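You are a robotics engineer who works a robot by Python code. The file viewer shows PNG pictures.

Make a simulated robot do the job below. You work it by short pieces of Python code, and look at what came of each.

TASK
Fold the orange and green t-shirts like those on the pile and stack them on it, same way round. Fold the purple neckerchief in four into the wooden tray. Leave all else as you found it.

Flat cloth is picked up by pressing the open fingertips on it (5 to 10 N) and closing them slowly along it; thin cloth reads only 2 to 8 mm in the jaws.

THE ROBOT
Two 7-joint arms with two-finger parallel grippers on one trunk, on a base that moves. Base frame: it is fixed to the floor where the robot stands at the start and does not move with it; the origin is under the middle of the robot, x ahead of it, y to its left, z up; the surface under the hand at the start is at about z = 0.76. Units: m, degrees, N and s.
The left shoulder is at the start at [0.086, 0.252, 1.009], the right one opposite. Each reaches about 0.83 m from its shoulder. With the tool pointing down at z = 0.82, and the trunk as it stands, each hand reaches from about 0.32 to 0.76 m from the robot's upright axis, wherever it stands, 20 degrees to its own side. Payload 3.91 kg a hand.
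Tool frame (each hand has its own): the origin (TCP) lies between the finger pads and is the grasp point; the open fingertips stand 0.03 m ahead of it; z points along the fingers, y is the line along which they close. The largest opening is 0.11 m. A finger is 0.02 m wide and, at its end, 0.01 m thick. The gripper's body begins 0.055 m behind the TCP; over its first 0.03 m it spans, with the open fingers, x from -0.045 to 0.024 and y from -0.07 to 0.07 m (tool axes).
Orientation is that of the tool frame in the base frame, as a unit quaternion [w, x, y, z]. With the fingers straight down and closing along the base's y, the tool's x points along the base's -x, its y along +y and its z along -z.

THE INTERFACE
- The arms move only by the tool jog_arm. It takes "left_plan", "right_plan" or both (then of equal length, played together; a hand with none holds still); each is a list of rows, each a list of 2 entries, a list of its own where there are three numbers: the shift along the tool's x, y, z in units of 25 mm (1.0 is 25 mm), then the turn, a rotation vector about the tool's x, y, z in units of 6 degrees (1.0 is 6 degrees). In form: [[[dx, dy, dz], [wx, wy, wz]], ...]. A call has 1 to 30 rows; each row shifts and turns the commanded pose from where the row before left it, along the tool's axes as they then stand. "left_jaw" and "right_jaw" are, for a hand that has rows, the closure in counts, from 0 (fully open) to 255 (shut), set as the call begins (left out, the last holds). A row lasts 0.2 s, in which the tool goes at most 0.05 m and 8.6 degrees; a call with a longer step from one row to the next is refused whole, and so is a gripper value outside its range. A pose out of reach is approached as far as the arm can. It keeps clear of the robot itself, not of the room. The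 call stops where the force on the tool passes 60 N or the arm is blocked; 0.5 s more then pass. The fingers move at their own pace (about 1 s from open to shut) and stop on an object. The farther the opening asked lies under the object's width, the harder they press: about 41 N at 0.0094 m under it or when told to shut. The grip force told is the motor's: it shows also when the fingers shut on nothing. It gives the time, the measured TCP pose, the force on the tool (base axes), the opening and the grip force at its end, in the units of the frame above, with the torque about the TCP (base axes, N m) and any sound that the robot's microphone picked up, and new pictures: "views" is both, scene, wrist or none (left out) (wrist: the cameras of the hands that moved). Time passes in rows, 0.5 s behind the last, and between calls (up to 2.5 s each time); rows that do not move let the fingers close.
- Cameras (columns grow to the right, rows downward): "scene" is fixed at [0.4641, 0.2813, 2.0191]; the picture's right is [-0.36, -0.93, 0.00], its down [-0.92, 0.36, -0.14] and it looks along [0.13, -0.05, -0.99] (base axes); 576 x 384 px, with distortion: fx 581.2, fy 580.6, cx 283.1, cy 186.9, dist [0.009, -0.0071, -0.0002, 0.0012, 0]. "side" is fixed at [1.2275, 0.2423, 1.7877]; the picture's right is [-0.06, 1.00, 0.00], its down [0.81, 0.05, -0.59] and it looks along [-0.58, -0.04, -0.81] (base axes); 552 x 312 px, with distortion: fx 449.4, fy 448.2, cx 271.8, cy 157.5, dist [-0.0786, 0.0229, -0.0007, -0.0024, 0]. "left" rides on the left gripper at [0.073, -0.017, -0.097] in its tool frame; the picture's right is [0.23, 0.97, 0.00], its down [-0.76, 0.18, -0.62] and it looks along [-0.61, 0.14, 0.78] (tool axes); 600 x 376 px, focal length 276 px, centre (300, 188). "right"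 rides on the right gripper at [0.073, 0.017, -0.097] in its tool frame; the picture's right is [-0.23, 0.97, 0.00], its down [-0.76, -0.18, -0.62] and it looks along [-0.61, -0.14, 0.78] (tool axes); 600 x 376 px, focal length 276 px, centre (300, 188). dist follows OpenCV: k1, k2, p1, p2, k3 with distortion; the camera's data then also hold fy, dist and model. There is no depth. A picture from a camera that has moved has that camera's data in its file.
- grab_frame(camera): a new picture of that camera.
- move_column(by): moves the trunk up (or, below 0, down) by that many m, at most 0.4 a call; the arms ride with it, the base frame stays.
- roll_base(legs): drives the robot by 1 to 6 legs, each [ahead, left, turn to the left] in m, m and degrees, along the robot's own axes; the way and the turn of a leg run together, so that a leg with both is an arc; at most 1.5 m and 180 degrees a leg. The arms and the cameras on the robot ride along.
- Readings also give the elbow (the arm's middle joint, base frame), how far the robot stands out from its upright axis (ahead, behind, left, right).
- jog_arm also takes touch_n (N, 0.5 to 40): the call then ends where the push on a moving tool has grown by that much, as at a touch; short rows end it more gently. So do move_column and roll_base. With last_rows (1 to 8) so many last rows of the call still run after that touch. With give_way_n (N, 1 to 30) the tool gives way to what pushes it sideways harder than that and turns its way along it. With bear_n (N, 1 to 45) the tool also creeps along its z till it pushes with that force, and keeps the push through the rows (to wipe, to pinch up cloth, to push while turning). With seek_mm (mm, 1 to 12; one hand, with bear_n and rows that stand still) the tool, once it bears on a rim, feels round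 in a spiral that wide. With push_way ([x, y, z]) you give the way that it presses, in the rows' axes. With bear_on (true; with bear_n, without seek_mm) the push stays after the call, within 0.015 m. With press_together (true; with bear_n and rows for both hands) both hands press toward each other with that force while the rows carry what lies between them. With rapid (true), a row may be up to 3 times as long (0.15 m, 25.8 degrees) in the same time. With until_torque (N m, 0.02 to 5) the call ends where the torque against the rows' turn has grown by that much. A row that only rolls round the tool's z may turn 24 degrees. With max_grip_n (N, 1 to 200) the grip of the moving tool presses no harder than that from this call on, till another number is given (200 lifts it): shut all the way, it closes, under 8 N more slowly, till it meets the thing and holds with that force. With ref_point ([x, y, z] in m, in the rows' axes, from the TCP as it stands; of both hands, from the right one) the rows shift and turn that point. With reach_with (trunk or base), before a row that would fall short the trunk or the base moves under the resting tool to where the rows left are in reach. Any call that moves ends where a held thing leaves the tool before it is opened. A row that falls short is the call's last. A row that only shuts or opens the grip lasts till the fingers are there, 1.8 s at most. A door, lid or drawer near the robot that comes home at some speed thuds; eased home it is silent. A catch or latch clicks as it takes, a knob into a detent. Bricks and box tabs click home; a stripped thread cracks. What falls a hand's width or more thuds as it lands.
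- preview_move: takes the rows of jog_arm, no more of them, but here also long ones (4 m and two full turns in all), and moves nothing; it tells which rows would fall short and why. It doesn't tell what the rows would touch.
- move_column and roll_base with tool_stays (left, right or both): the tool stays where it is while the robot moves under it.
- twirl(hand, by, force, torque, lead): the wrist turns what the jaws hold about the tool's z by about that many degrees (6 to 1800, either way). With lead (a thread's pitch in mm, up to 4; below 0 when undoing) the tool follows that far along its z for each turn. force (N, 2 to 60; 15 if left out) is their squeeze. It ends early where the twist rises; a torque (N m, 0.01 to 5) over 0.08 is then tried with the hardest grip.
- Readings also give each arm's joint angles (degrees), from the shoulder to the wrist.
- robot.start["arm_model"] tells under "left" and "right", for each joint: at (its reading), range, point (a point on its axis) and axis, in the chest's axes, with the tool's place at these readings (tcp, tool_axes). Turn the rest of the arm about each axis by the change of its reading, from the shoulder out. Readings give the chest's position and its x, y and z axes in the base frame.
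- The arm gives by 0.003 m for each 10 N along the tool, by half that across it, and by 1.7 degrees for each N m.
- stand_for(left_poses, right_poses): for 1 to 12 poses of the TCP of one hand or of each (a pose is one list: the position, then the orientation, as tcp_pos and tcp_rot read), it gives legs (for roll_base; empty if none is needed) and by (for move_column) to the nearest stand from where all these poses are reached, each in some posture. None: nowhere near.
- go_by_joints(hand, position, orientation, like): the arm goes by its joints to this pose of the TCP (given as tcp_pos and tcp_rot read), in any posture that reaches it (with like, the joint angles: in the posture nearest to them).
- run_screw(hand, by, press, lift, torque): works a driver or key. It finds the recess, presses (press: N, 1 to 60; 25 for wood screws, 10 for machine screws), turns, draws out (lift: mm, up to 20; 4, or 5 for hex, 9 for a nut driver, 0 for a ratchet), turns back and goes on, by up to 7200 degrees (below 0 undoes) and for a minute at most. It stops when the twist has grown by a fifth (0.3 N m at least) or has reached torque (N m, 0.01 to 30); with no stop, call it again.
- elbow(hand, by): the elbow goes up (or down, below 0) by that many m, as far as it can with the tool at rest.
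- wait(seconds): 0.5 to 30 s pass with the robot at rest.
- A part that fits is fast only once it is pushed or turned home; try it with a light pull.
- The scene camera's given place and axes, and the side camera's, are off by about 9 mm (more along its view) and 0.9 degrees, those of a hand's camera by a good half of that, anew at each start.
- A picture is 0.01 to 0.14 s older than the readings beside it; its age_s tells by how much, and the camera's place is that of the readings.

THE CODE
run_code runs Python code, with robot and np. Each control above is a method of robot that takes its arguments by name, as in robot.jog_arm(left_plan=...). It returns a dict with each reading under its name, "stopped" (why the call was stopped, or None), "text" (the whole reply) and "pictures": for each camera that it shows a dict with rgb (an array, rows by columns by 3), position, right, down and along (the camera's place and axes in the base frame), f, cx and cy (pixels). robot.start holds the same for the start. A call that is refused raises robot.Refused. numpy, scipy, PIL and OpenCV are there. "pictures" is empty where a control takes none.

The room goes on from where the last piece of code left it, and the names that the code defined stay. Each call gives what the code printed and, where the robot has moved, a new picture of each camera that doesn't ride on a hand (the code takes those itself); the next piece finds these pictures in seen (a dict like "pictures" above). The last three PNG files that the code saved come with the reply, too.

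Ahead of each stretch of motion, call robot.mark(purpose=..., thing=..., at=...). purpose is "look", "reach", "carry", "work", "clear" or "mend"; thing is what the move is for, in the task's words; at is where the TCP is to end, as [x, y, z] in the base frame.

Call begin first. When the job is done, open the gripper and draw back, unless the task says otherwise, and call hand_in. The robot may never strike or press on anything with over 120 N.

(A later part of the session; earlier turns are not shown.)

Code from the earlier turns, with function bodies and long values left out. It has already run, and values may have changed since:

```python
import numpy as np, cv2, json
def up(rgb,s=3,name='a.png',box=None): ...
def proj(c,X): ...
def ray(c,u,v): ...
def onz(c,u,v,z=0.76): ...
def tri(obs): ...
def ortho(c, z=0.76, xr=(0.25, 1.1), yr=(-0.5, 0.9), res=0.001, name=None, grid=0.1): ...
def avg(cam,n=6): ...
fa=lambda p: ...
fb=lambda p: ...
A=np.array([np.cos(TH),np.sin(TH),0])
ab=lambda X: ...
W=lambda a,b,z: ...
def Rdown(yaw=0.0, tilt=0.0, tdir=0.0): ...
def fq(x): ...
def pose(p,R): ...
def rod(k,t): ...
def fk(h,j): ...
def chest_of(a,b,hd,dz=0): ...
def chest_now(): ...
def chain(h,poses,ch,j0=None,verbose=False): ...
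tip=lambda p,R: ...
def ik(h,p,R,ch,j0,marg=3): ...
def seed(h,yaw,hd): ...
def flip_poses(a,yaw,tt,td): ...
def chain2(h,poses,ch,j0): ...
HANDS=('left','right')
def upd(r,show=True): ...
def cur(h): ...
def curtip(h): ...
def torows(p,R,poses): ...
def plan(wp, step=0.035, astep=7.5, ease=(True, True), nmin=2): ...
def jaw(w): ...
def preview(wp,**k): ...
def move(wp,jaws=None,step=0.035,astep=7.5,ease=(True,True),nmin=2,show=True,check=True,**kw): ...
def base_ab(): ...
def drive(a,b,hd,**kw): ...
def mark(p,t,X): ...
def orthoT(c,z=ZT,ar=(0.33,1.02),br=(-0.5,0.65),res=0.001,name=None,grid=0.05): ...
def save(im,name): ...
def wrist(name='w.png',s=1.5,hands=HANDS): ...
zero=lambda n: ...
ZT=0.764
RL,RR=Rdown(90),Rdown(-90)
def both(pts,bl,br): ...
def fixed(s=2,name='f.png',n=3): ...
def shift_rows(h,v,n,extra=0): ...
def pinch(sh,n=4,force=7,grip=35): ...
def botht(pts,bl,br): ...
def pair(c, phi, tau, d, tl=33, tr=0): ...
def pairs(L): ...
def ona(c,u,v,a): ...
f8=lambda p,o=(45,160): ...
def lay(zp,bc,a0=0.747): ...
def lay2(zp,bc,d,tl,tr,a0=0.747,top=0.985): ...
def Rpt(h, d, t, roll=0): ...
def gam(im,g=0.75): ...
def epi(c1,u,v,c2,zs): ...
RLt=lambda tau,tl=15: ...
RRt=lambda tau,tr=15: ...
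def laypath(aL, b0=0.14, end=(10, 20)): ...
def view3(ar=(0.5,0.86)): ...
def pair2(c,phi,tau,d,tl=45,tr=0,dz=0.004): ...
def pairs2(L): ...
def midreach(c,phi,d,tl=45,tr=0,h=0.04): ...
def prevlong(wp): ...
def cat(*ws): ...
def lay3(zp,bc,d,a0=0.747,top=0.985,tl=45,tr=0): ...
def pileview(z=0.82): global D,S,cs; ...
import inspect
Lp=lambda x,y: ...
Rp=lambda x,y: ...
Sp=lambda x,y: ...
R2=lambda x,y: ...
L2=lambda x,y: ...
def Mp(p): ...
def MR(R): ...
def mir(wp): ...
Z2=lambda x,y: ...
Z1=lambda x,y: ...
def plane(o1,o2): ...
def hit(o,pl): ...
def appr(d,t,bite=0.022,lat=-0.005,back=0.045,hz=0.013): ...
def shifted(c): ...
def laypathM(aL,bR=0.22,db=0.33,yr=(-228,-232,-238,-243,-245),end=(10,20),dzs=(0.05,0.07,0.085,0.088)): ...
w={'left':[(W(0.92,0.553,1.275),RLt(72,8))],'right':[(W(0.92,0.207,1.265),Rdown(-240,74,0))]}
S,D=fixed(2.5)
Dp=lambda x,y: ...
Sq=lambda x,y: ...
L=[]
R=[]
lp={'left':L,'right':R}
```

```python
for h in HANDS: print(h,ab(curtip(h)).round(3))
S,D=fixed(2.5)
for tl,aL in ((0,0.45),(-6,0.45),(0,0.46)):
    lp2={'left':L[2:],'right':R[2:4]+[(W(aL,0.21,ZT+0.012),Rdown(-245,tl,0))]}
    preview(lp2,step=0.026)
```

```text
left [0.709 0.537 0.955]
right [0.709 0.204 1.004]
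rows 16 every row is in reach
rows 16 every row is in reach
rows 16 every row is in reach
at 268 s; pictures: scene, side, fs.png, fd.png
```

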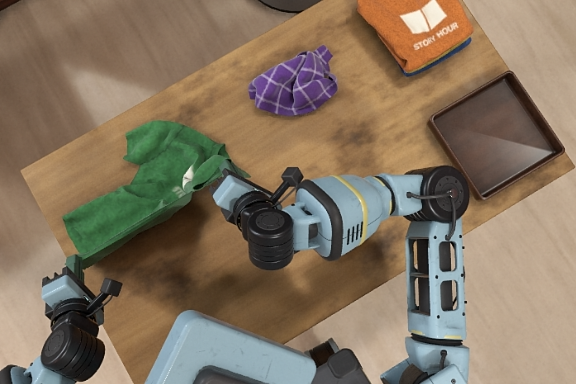

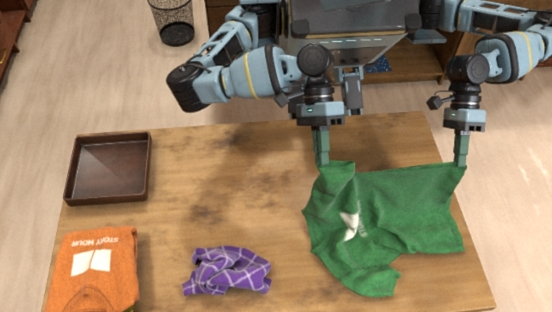

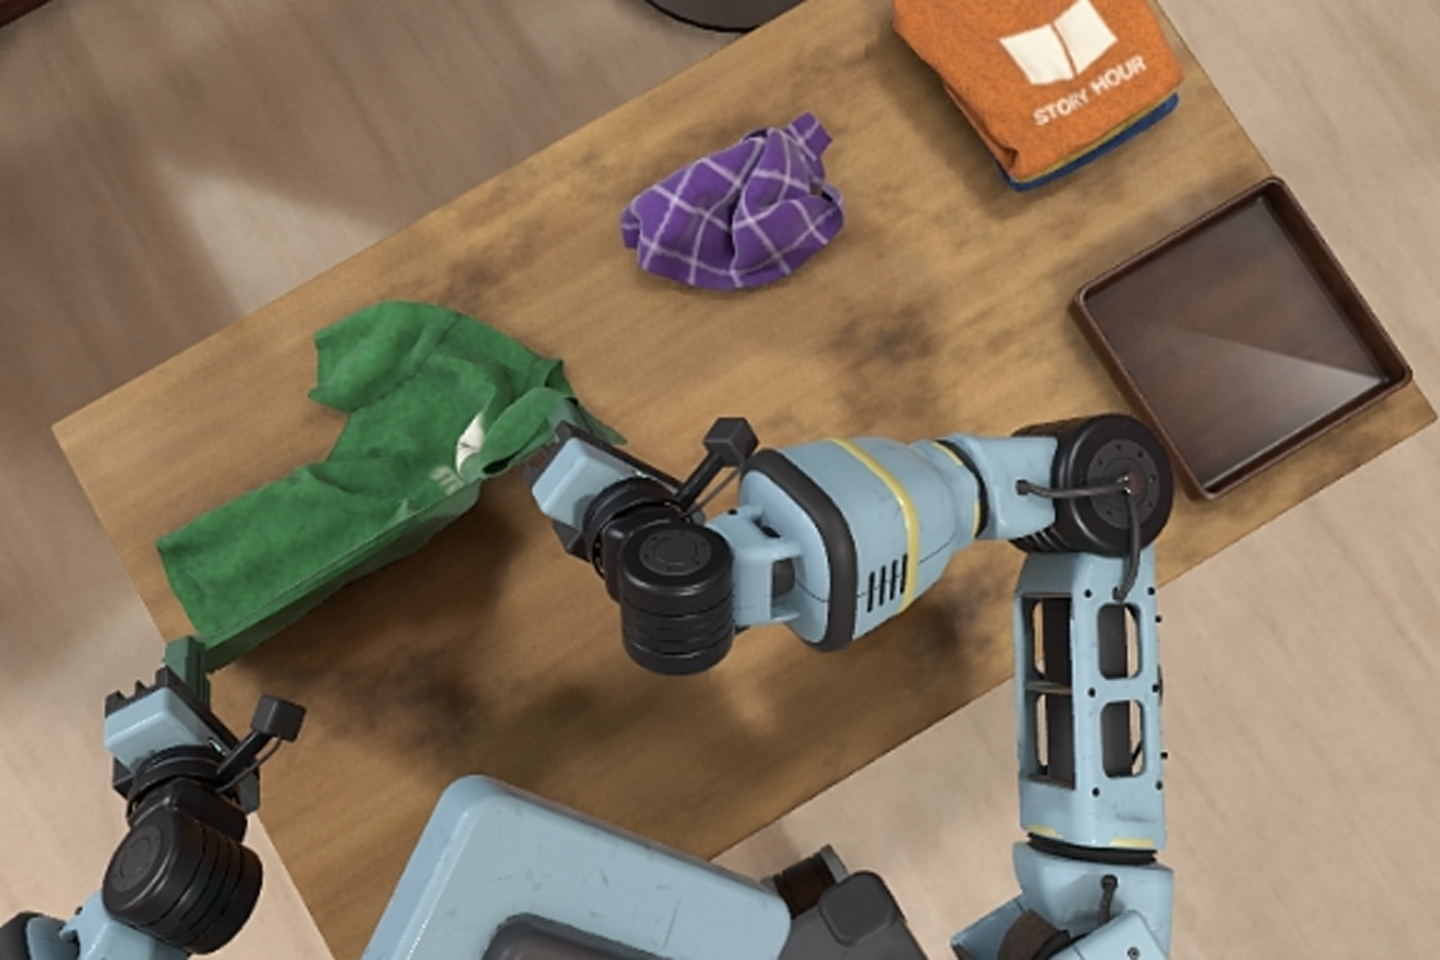

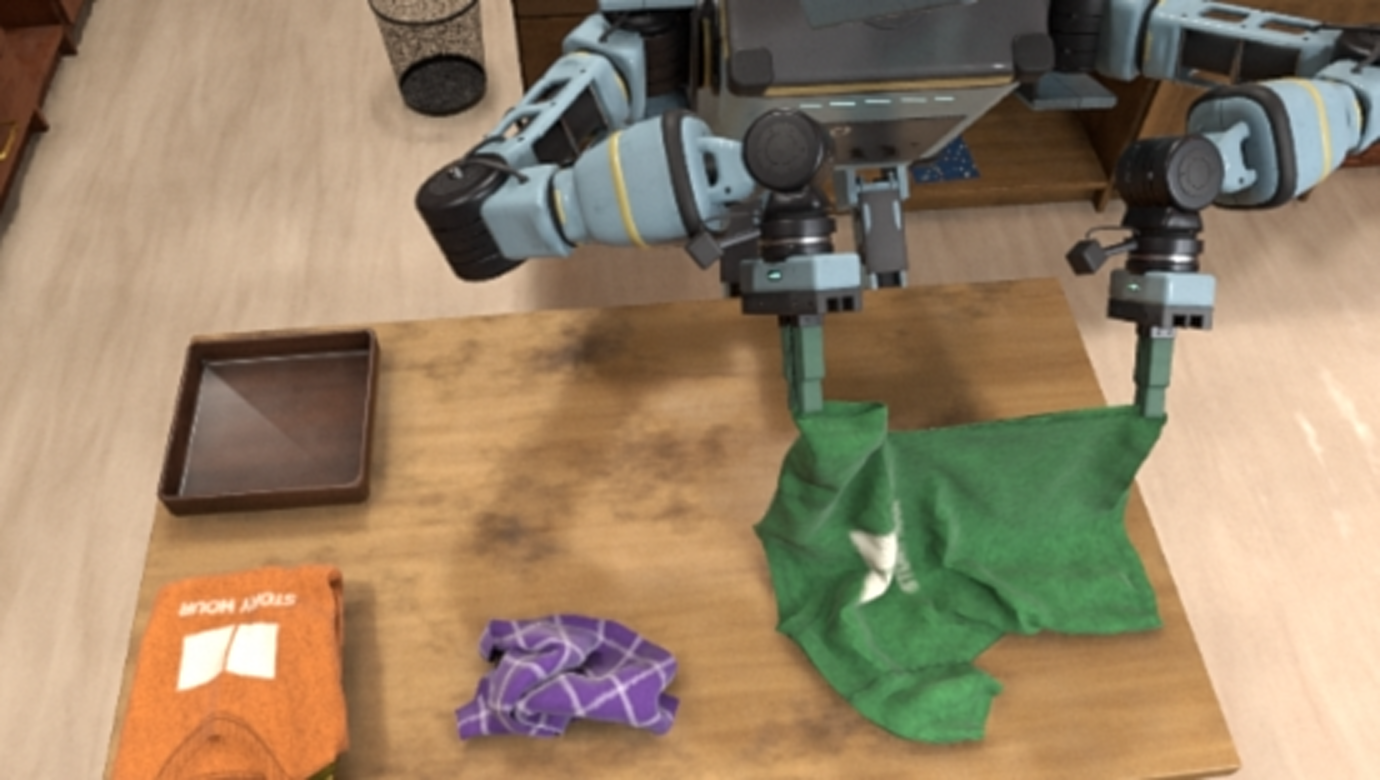

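```python
lp2={'left':L[2:],'right':R[2:4]+[(W(0.447,0.208,ZT+0.012),Rdown(-245,0,0))]}
move(lp2,step=0.026)
S,D=fixed(2.5);cs=wrist()
save(np.hstack([orthoT(S,0.768,ar=(0.38,1.0),br=(0.04,0.62),res=0.0007,grid=0.05),orthoT(D,0.768,ar=(0.38,1.0),br=(0.04,0.62),res=0.0007,grid=0.05)]),'o.png')
```

```text
t=271.7 stopped=None
 left tip(ab) [0.5351 0.5381 0.7763] w 0.0020 g 40 F(ab) [-0.2 -0.1  0.2] j [ 134   53 -106  140 -114   75    0]
 right tip(ab) [0.4474 0.2081 0.7766] w 0.0026 g 41 F(ab) [0.2 0.6 0.6] j [108  41 -75 140 -96 102 162]
  left joints allow a turn about the tool's z of: [180.0, -180.0]
  right joints allow a turn about the tool's z of: [10.0, -330.0]
  stops so far: 1
at 272 s; pictures: scene, side, fd.png, w.png, o.png
```

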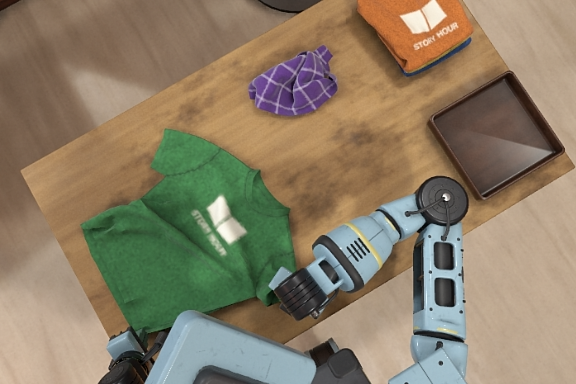

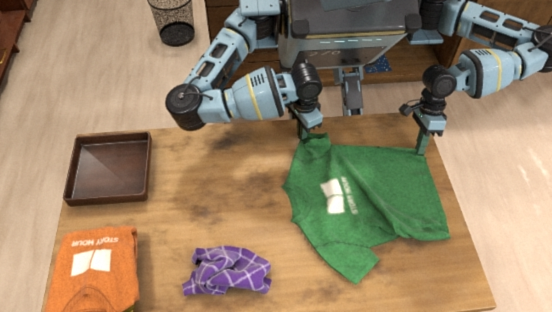

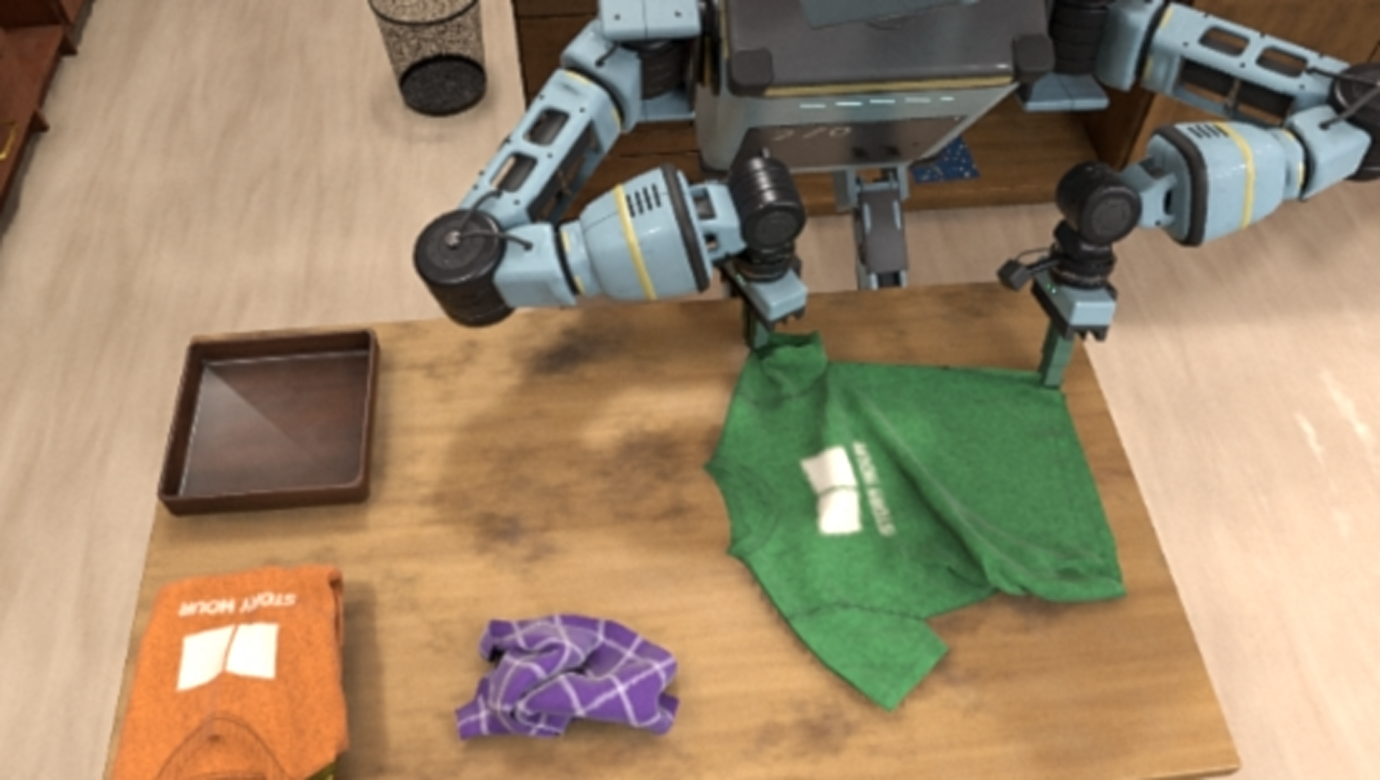

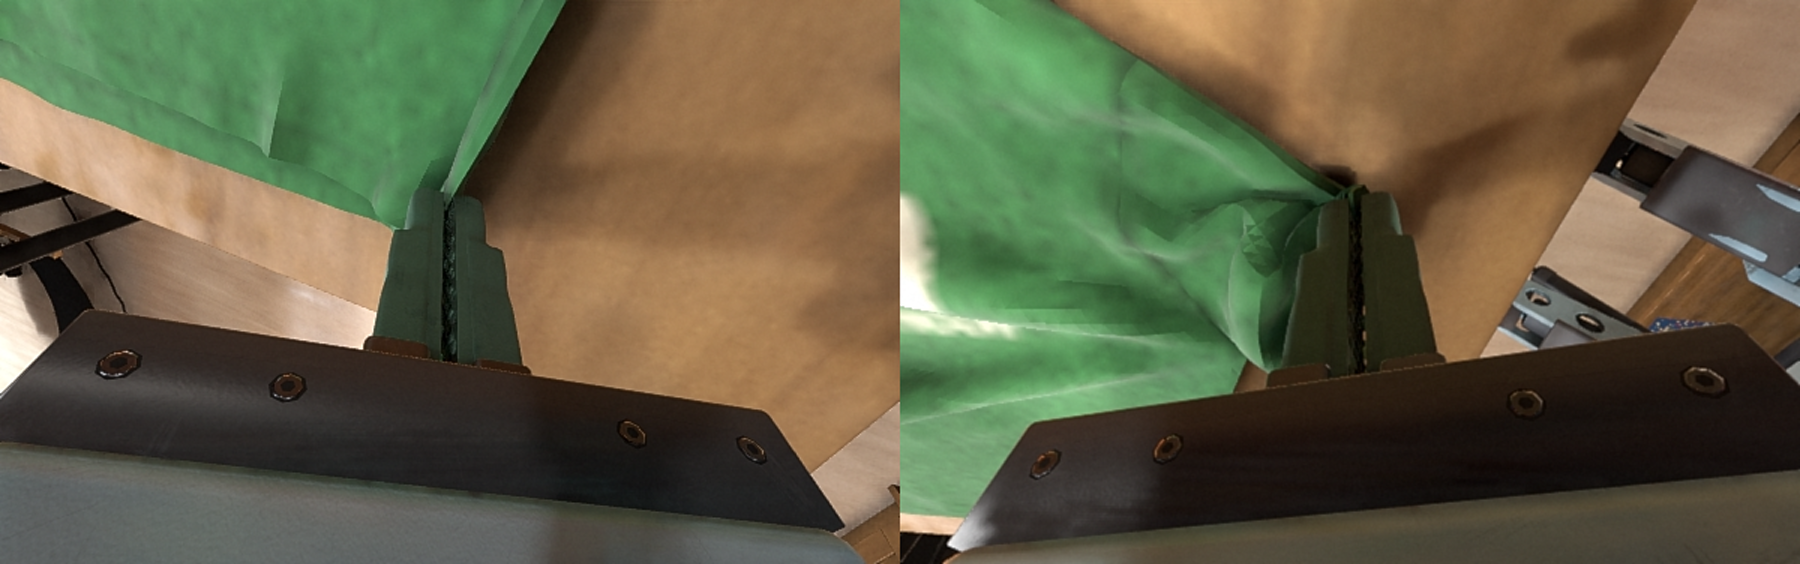

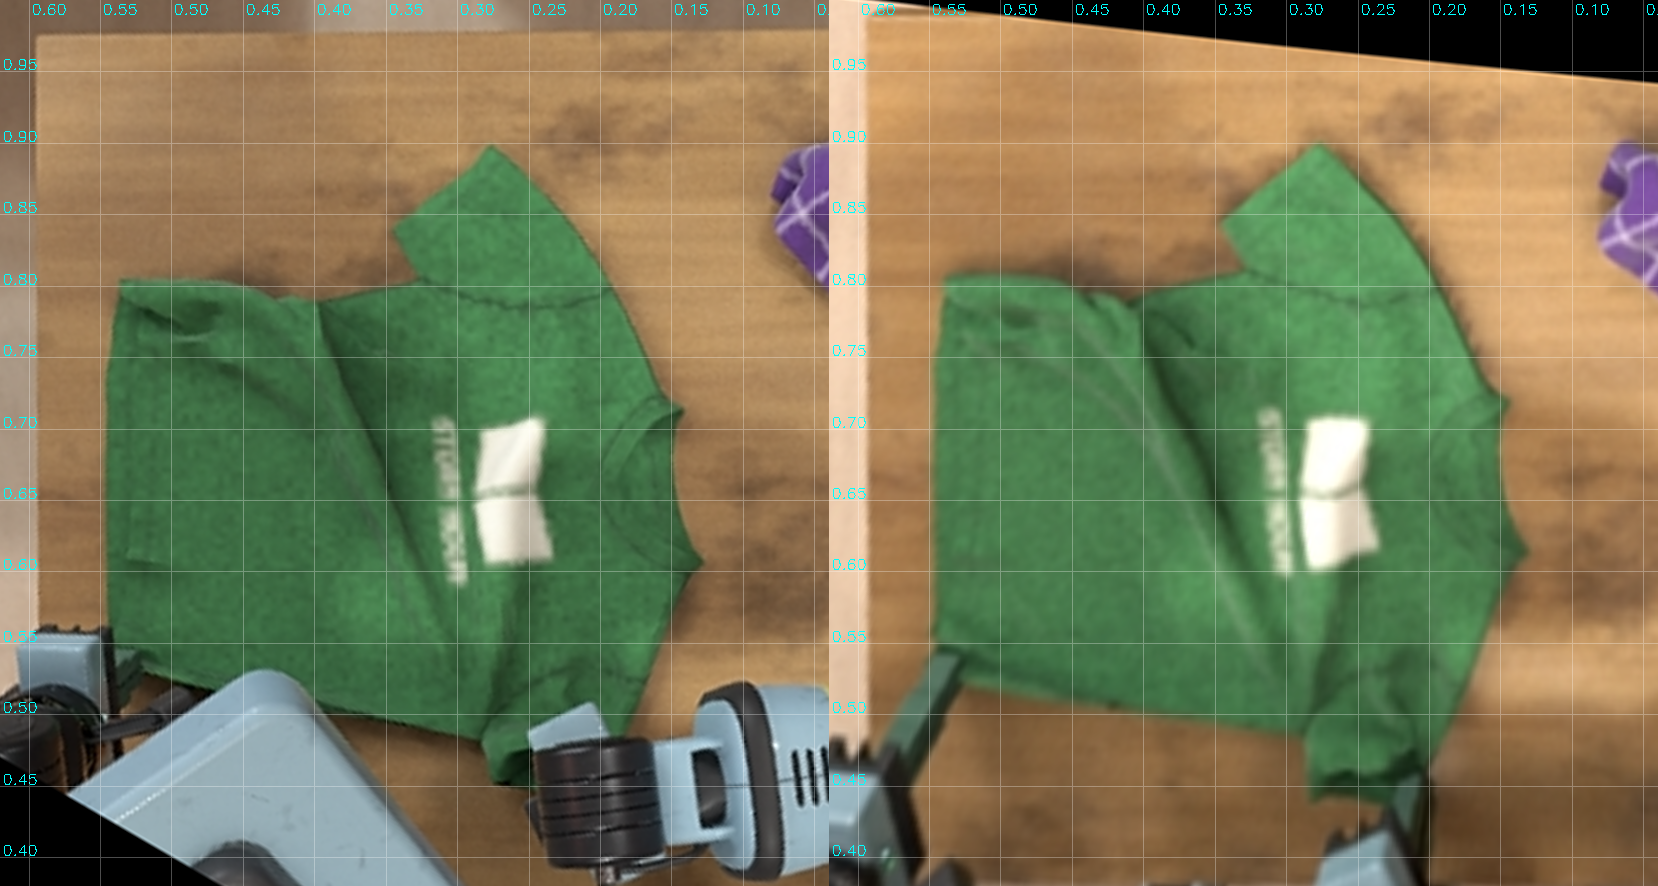

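```python
w={'left':[(W(0.503,0.543,ZT+0.010),RLt(4,0))]}
preview(w,step=0.012)
move(w,step=0.012,show=False)
mark('clear','green t-shirt',W(0.50,0.2,0.86))
w={'left':[(W(0.497,0.548,ZT+0.014),RLt(2,-2)),(W(0.50,0.555,ZT+0.05),RLt(2,-2))],'right':[(W(0.445,0.203,ZT+0.016),Rdown(-245,-2,0)),(W(0.447,0.197,ZT+0.05),Rdown(-243,-4,0))]}
preview(w,step=0.008)
move(w,jaws={'left':0.04,'right':0.04},step=0.008)
S,D=fixed(2.5);cs=wrist()
save(np.hstack([orthoT(S,0.768,ar=(0.36,0.94),br=(0.04,0.62),res=0.0007,grid=0.05),orthoT(D,0.768,ar=(0.36,0.94),br=(0.04,0.62),res=0.0007,grid=0.05)]),'o.png')
```

```text
rows 3 every row is in reach
rows 8 every row is in reach
t=274.6 stopped=None
 left tip(ab) [0.4993 0.5546 0.813 ] w 0.0401 g 0 F(ab) [-0.4  0.4  0.2] j [ 140   50 -102  134  -86   85   -8]
 right tip(ab) [0.447  0.1967 0.8141] w 0.0405 g 0 F(ab) [-0.2 -0.2  0.3] j [116  44 -74 138 -85 101 158]
  left joints allow a turn about the tool's z of: [160.0, -180.0]
  right joints allow a turn about the tool's z of: [10.0, -330.0]
  stops so far: 1
at 275 s; pictures: scene, side, fd.png, w.png, o.png
```

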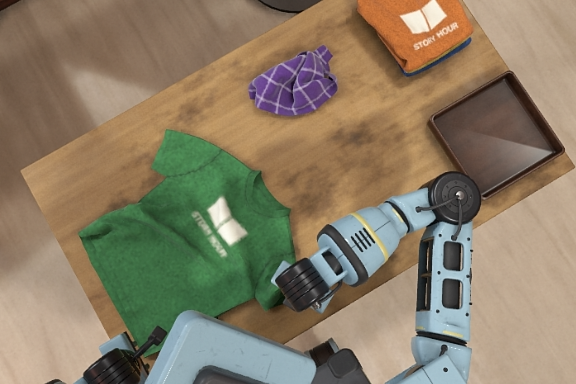

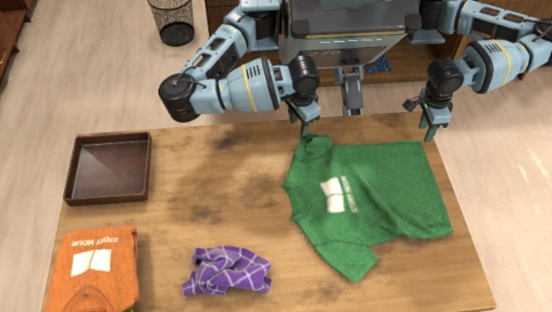

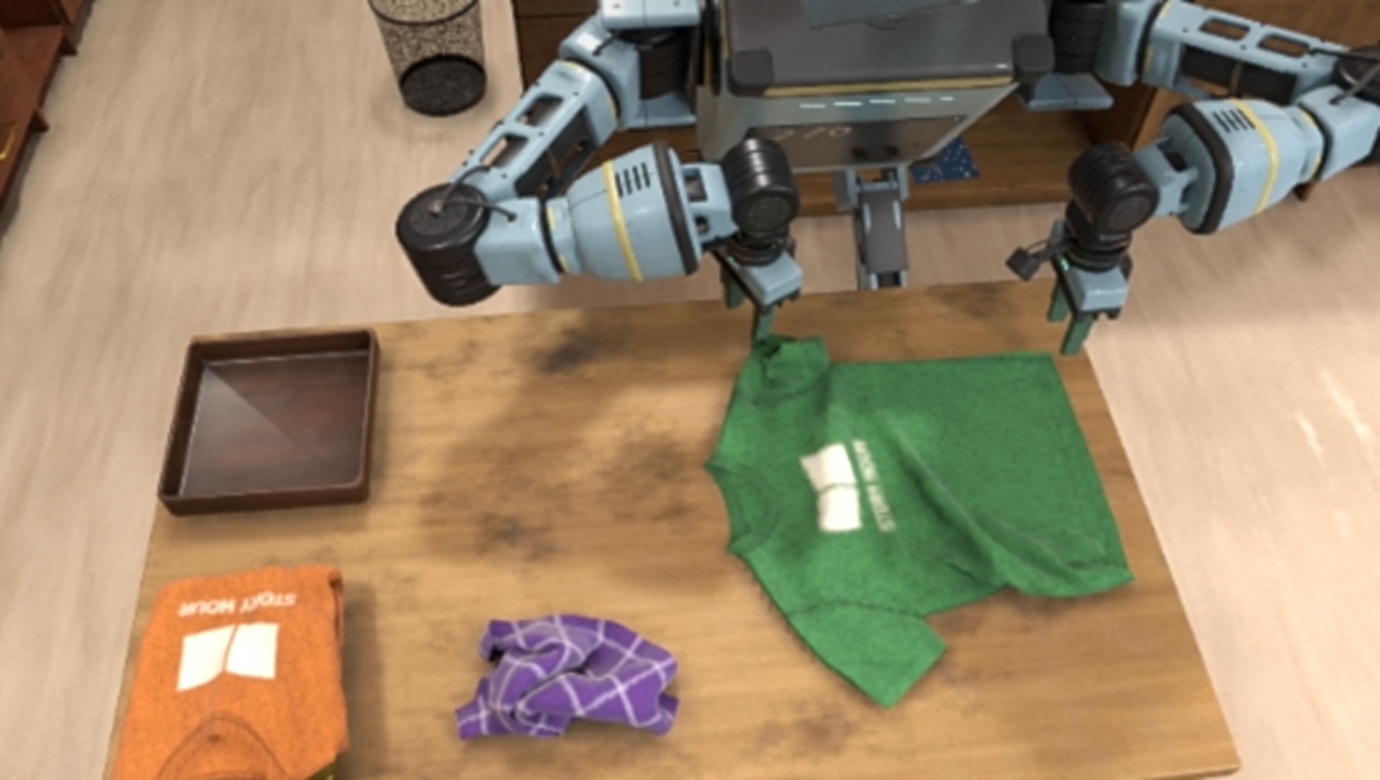

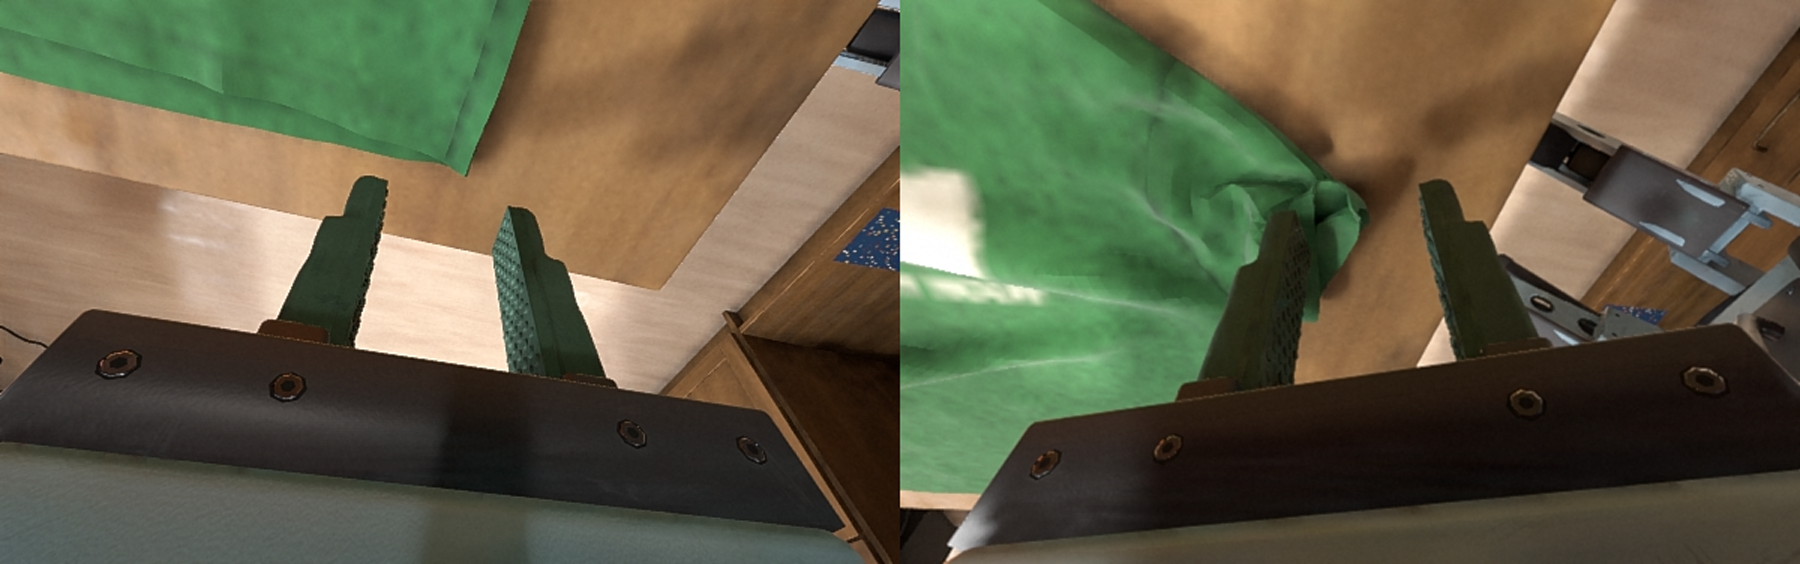

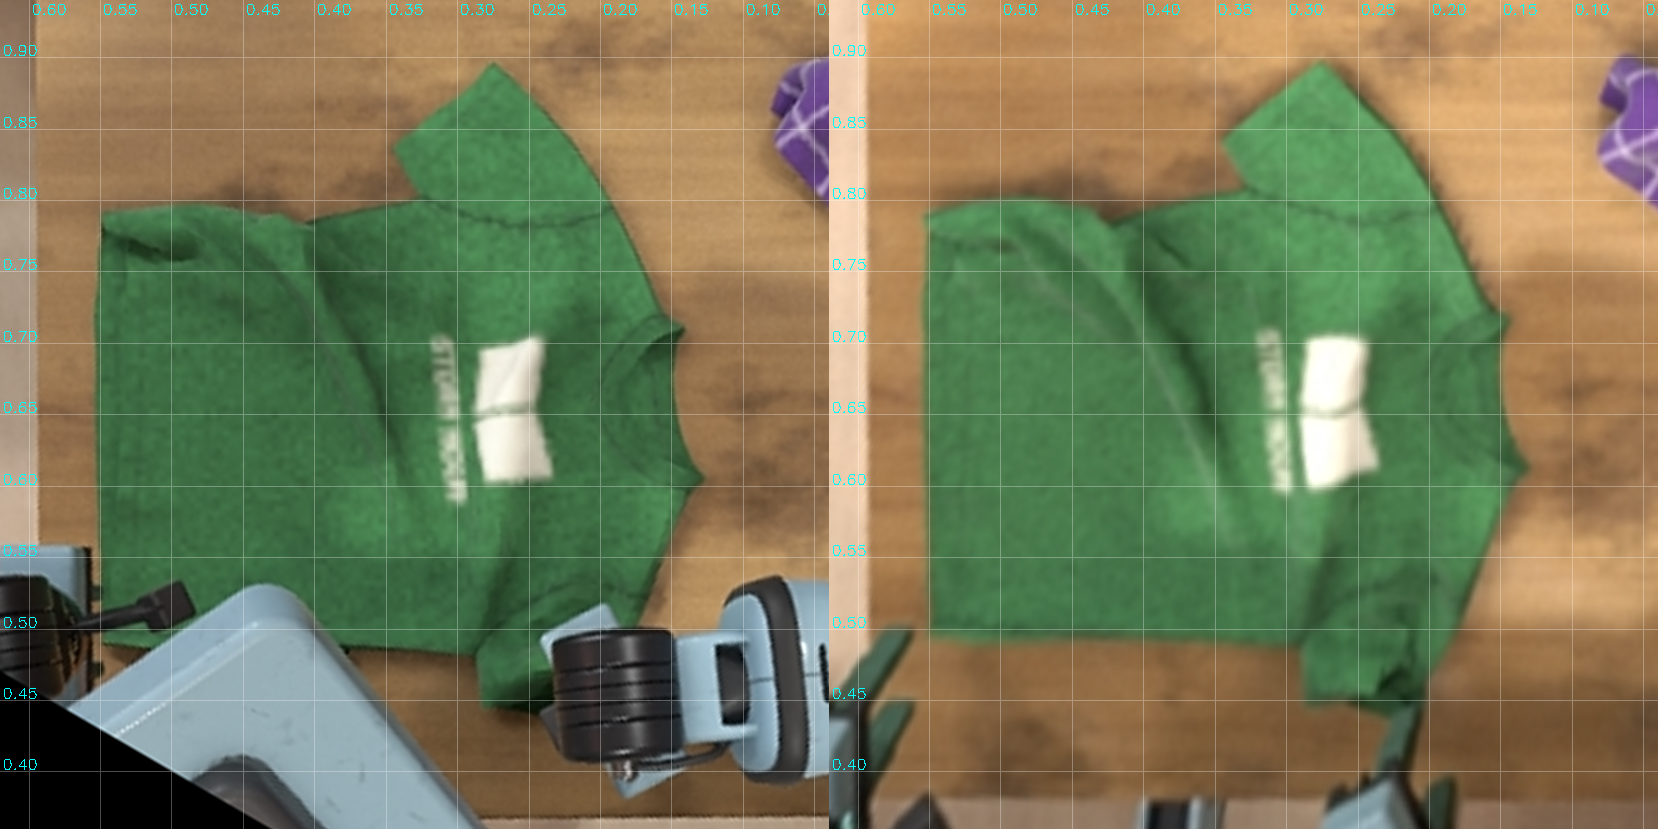

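```python
cr=avg('right',10)
im=cr['rgb'][60:230,150:330].astype(float)
im=(np.clip(im/190,0,1)**0.8*255).astype(np.uint8)
up(im,8,'a.png')
D=avg('side',8);up(gam(D['rgb'],0.8),16,'b.png',(280,115,350,175))
```

```text
at 275 s; pictures: a.png, b.png
```

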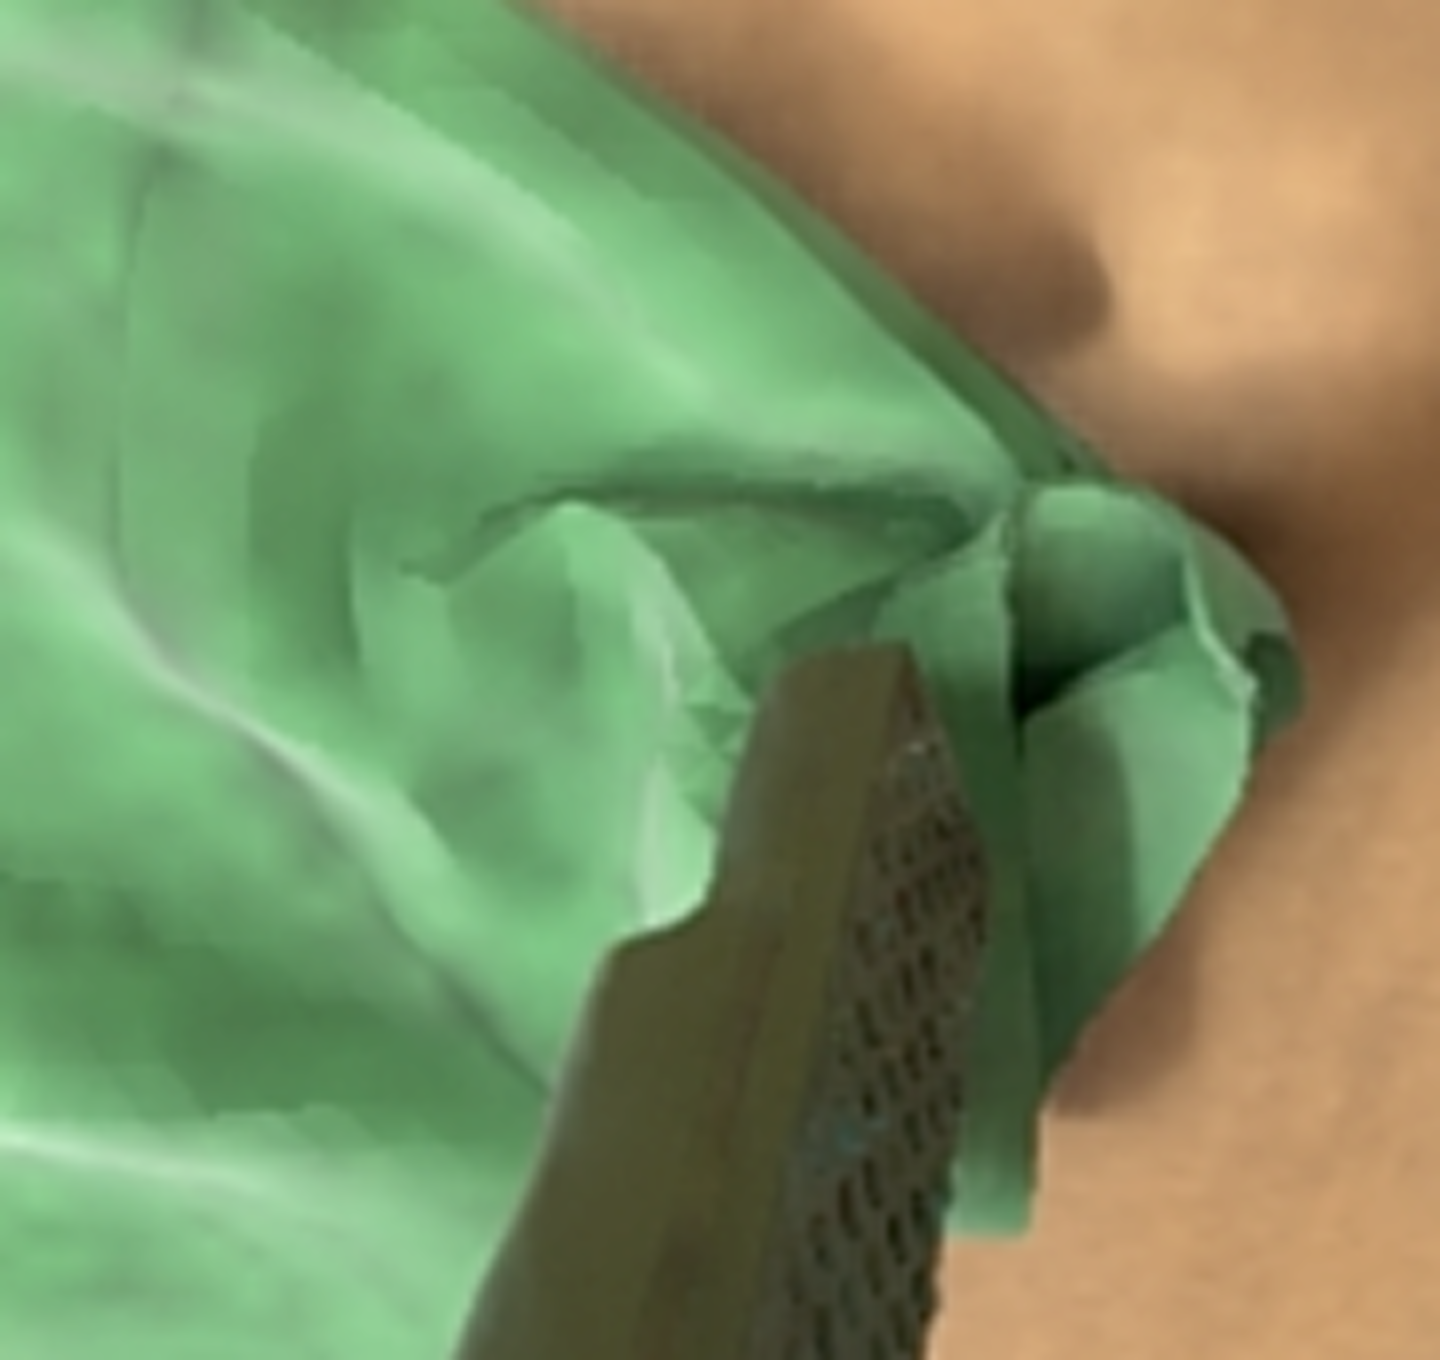

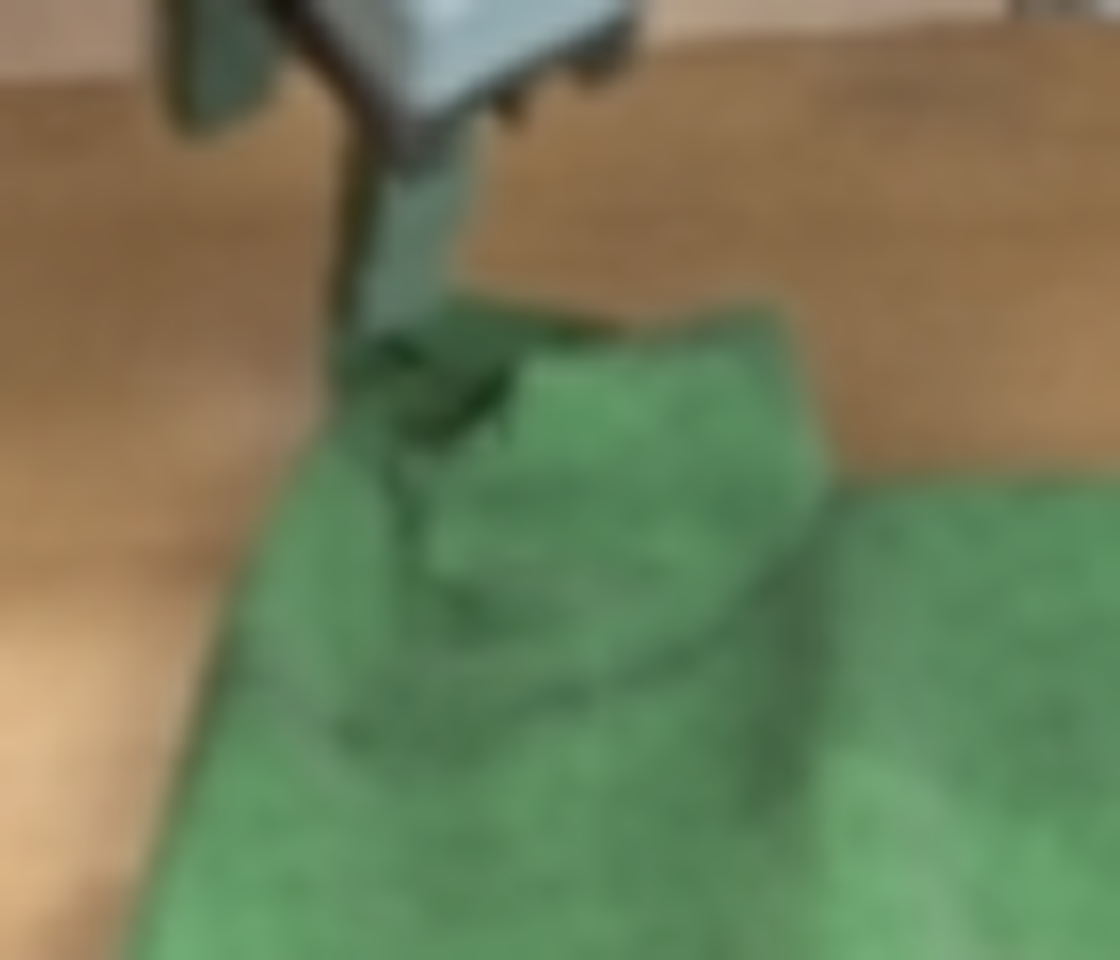

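```python
w={'left':[(W(0.60,0.548,ZT+0.075),RL),(W(0.738,0.536,ZT+0.045),RL)],'right':[(W(0.59,0.19,ZT+0.085),Rdown(-170,0,0)),(W(0.734,0.19,ZT+0.045),Rdown(-84,0,0))]}
preview(w)
mark('reach','green t-shirt',W(0.734,0.19,ZT))
move(w)
cs=wrist();S,D=fixed(2.5)
def view4(ar=(0.6,0.86),bl=(0.40,0.60),br=(0.10,0.32),z=0.767):
    save(np.hstack([orthoT(cs['left'],z,ar=ar,br=bl,res=0.0004,grid=0.02),orthoT(cs['right'],z,ar=ar,br=br,res=0.0004,grid=0.02)]),'o.png')
view4()
save(np.hstack([orthoT(S,0.768,ar=(0.36,0.94),br=(0.04,0.62),res=0.0007,grid=0.05),orthoT(D,0.768,ar=(0.36,0.94),br=(0.04,0.62),res=0.0007,grid=0.05)]),'fd.png');wrist();view4()
```

```text
rows 23 every row is in reach
t=279.7 stopped=None
 left tip(ab) [0.738  0.5359 0.8089] w 0.0401 g 0 F(ab) [-0.4  0.9  0.7] j [ 133   26 -100   72  -81   86  -46]
 right tip(ab) [0.7339 0.1899 0.8073] w 0.0405 g 0 F(ab) [-0.3 -0.1  0.6] j [122  26 -81  73 -95  97 -48]
  left joints allow a turn about the tool's z of: [120.0, -220.0]
  right joints allow a turn about the tool's z of: [220.0, -120.0]
  stops so far: 1
at 280 s; pictures: scene, side, fd.png, w.png, o.png
```

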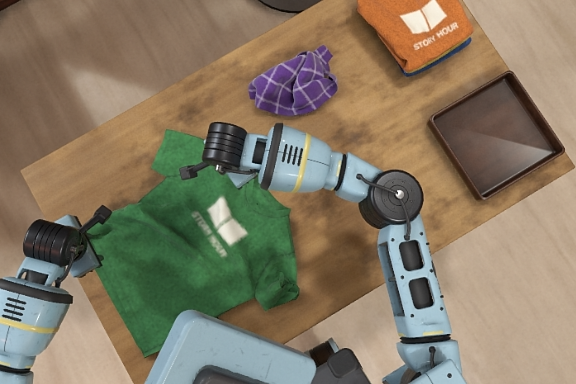

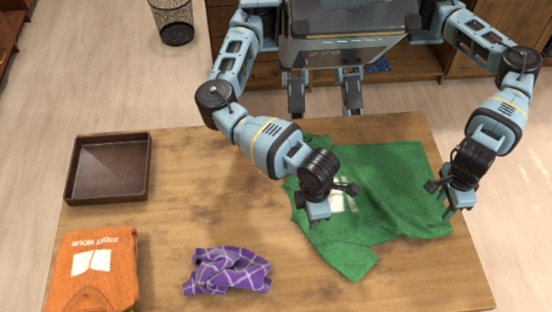

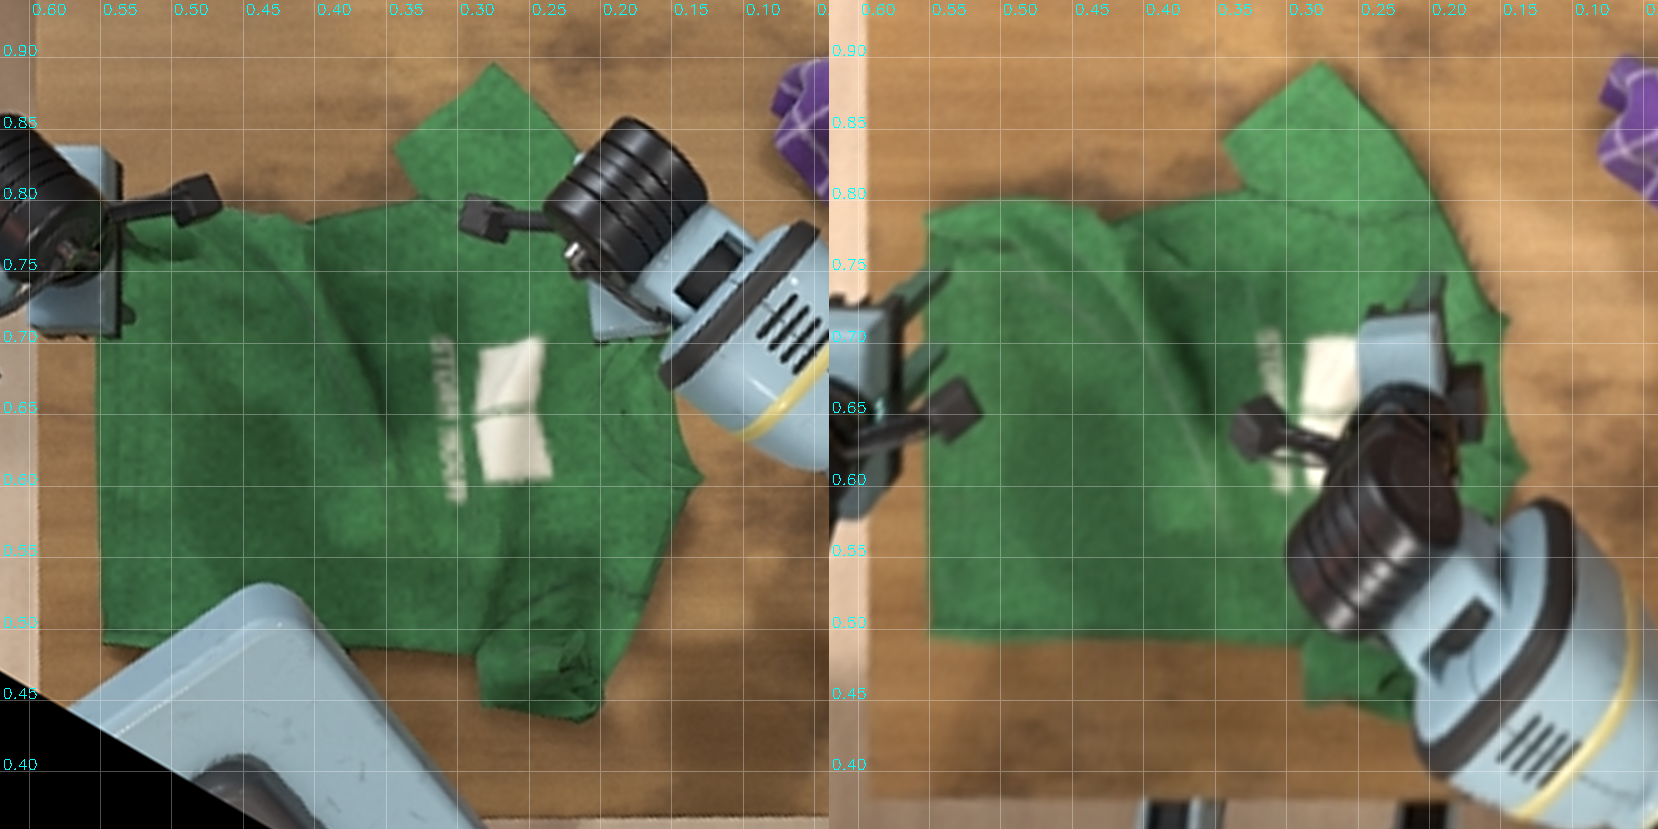

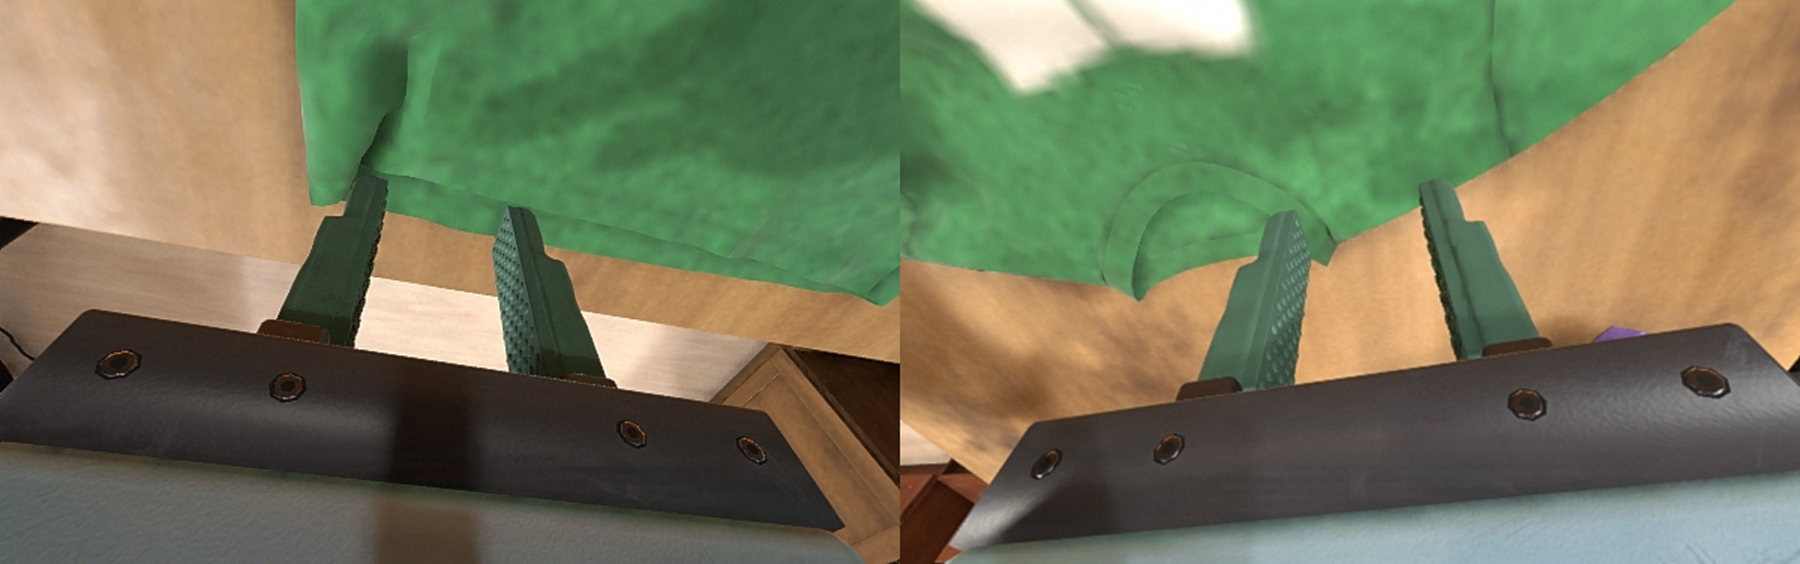

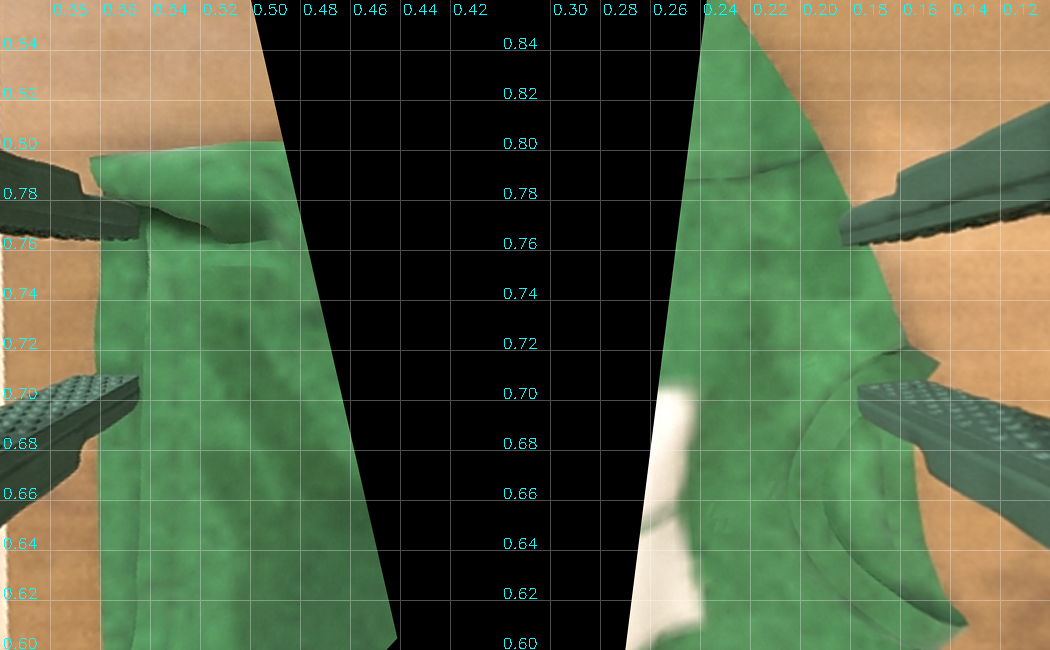

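```python
move({'left':[(W(0.739,0.538,ZT+0.006),RL)],'right':[(W(0.738,0.192,ZT+0.006),Rdown(-84,0,0))]},step=0.02,show=False)
pinch({'left':0*A,'right':0*A})
mark('work','green t-shirt',W(0.779,0.155,ZT+0.008))
w={'left':[(W(0.735,0.541,ZT+0.02),RL),(W(0.719,0.542,ZT+0.06),RL)],'right':[(W(0.735,0.182,ZT+0.02),Rdown(-86,0,0)),(W(0.719,0.162,ZT+0.06),RR)]}
move(w,step=0.018)
S,D=fixed(2.5);cs=wrist()
```

```text
press [(array([0.7395, 0.5378, 0.7637]), 4.5), (array([0.7379, 0.1917, 0.7648]), 4.4)]
t=284.4 stopped=None
 left tip(ab) [0.7392 0.5374 0.7636] w 0.0034 g 41 F(ab) [-0.5  0.8  7.1] j [ 129   27 -101   72  -84   82  -45]
 right tip(ab) [0.7377 0.1924 0.7649] w 0.0032 g 41 F(ab) [0.7 0.7 7.3] j [119  25 -84  72 -96  91 -49]
  left_mean force: [-0.54, 1.0, 7.04]
  right_mean force: [-0.33, -0.59, 6.88]
  left joints allow a turn about the tool's z of: [120.0, -220.0]
  right joints allow a turn about the tool's z of: [220.0, -120.0]
  stops so far: 1
t=286.0 stopped=None
 left tip(ab) [0.7186 0.5425 0.821 ] w 0.0032 g 41 F(ab) [-0.2  0.4  0.2] j [134  30 -99  79 -81  87 -43]
 right tip(ab) [0.7188 0.1618 0.8207] w 0.0032 g 42 F(ab) [-0.2  0.3  0.1] j [123  32 -81  80 -93  97 -42]
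  left joints allow a turn about the tool's z of: [130.0, -230.0]
  right joints allow a turn about the tool's z of: [210.0, -130.0]
  stops so far: 1
at 286 s; pictures: scene, side, fs.png, fd.png, w.png
```

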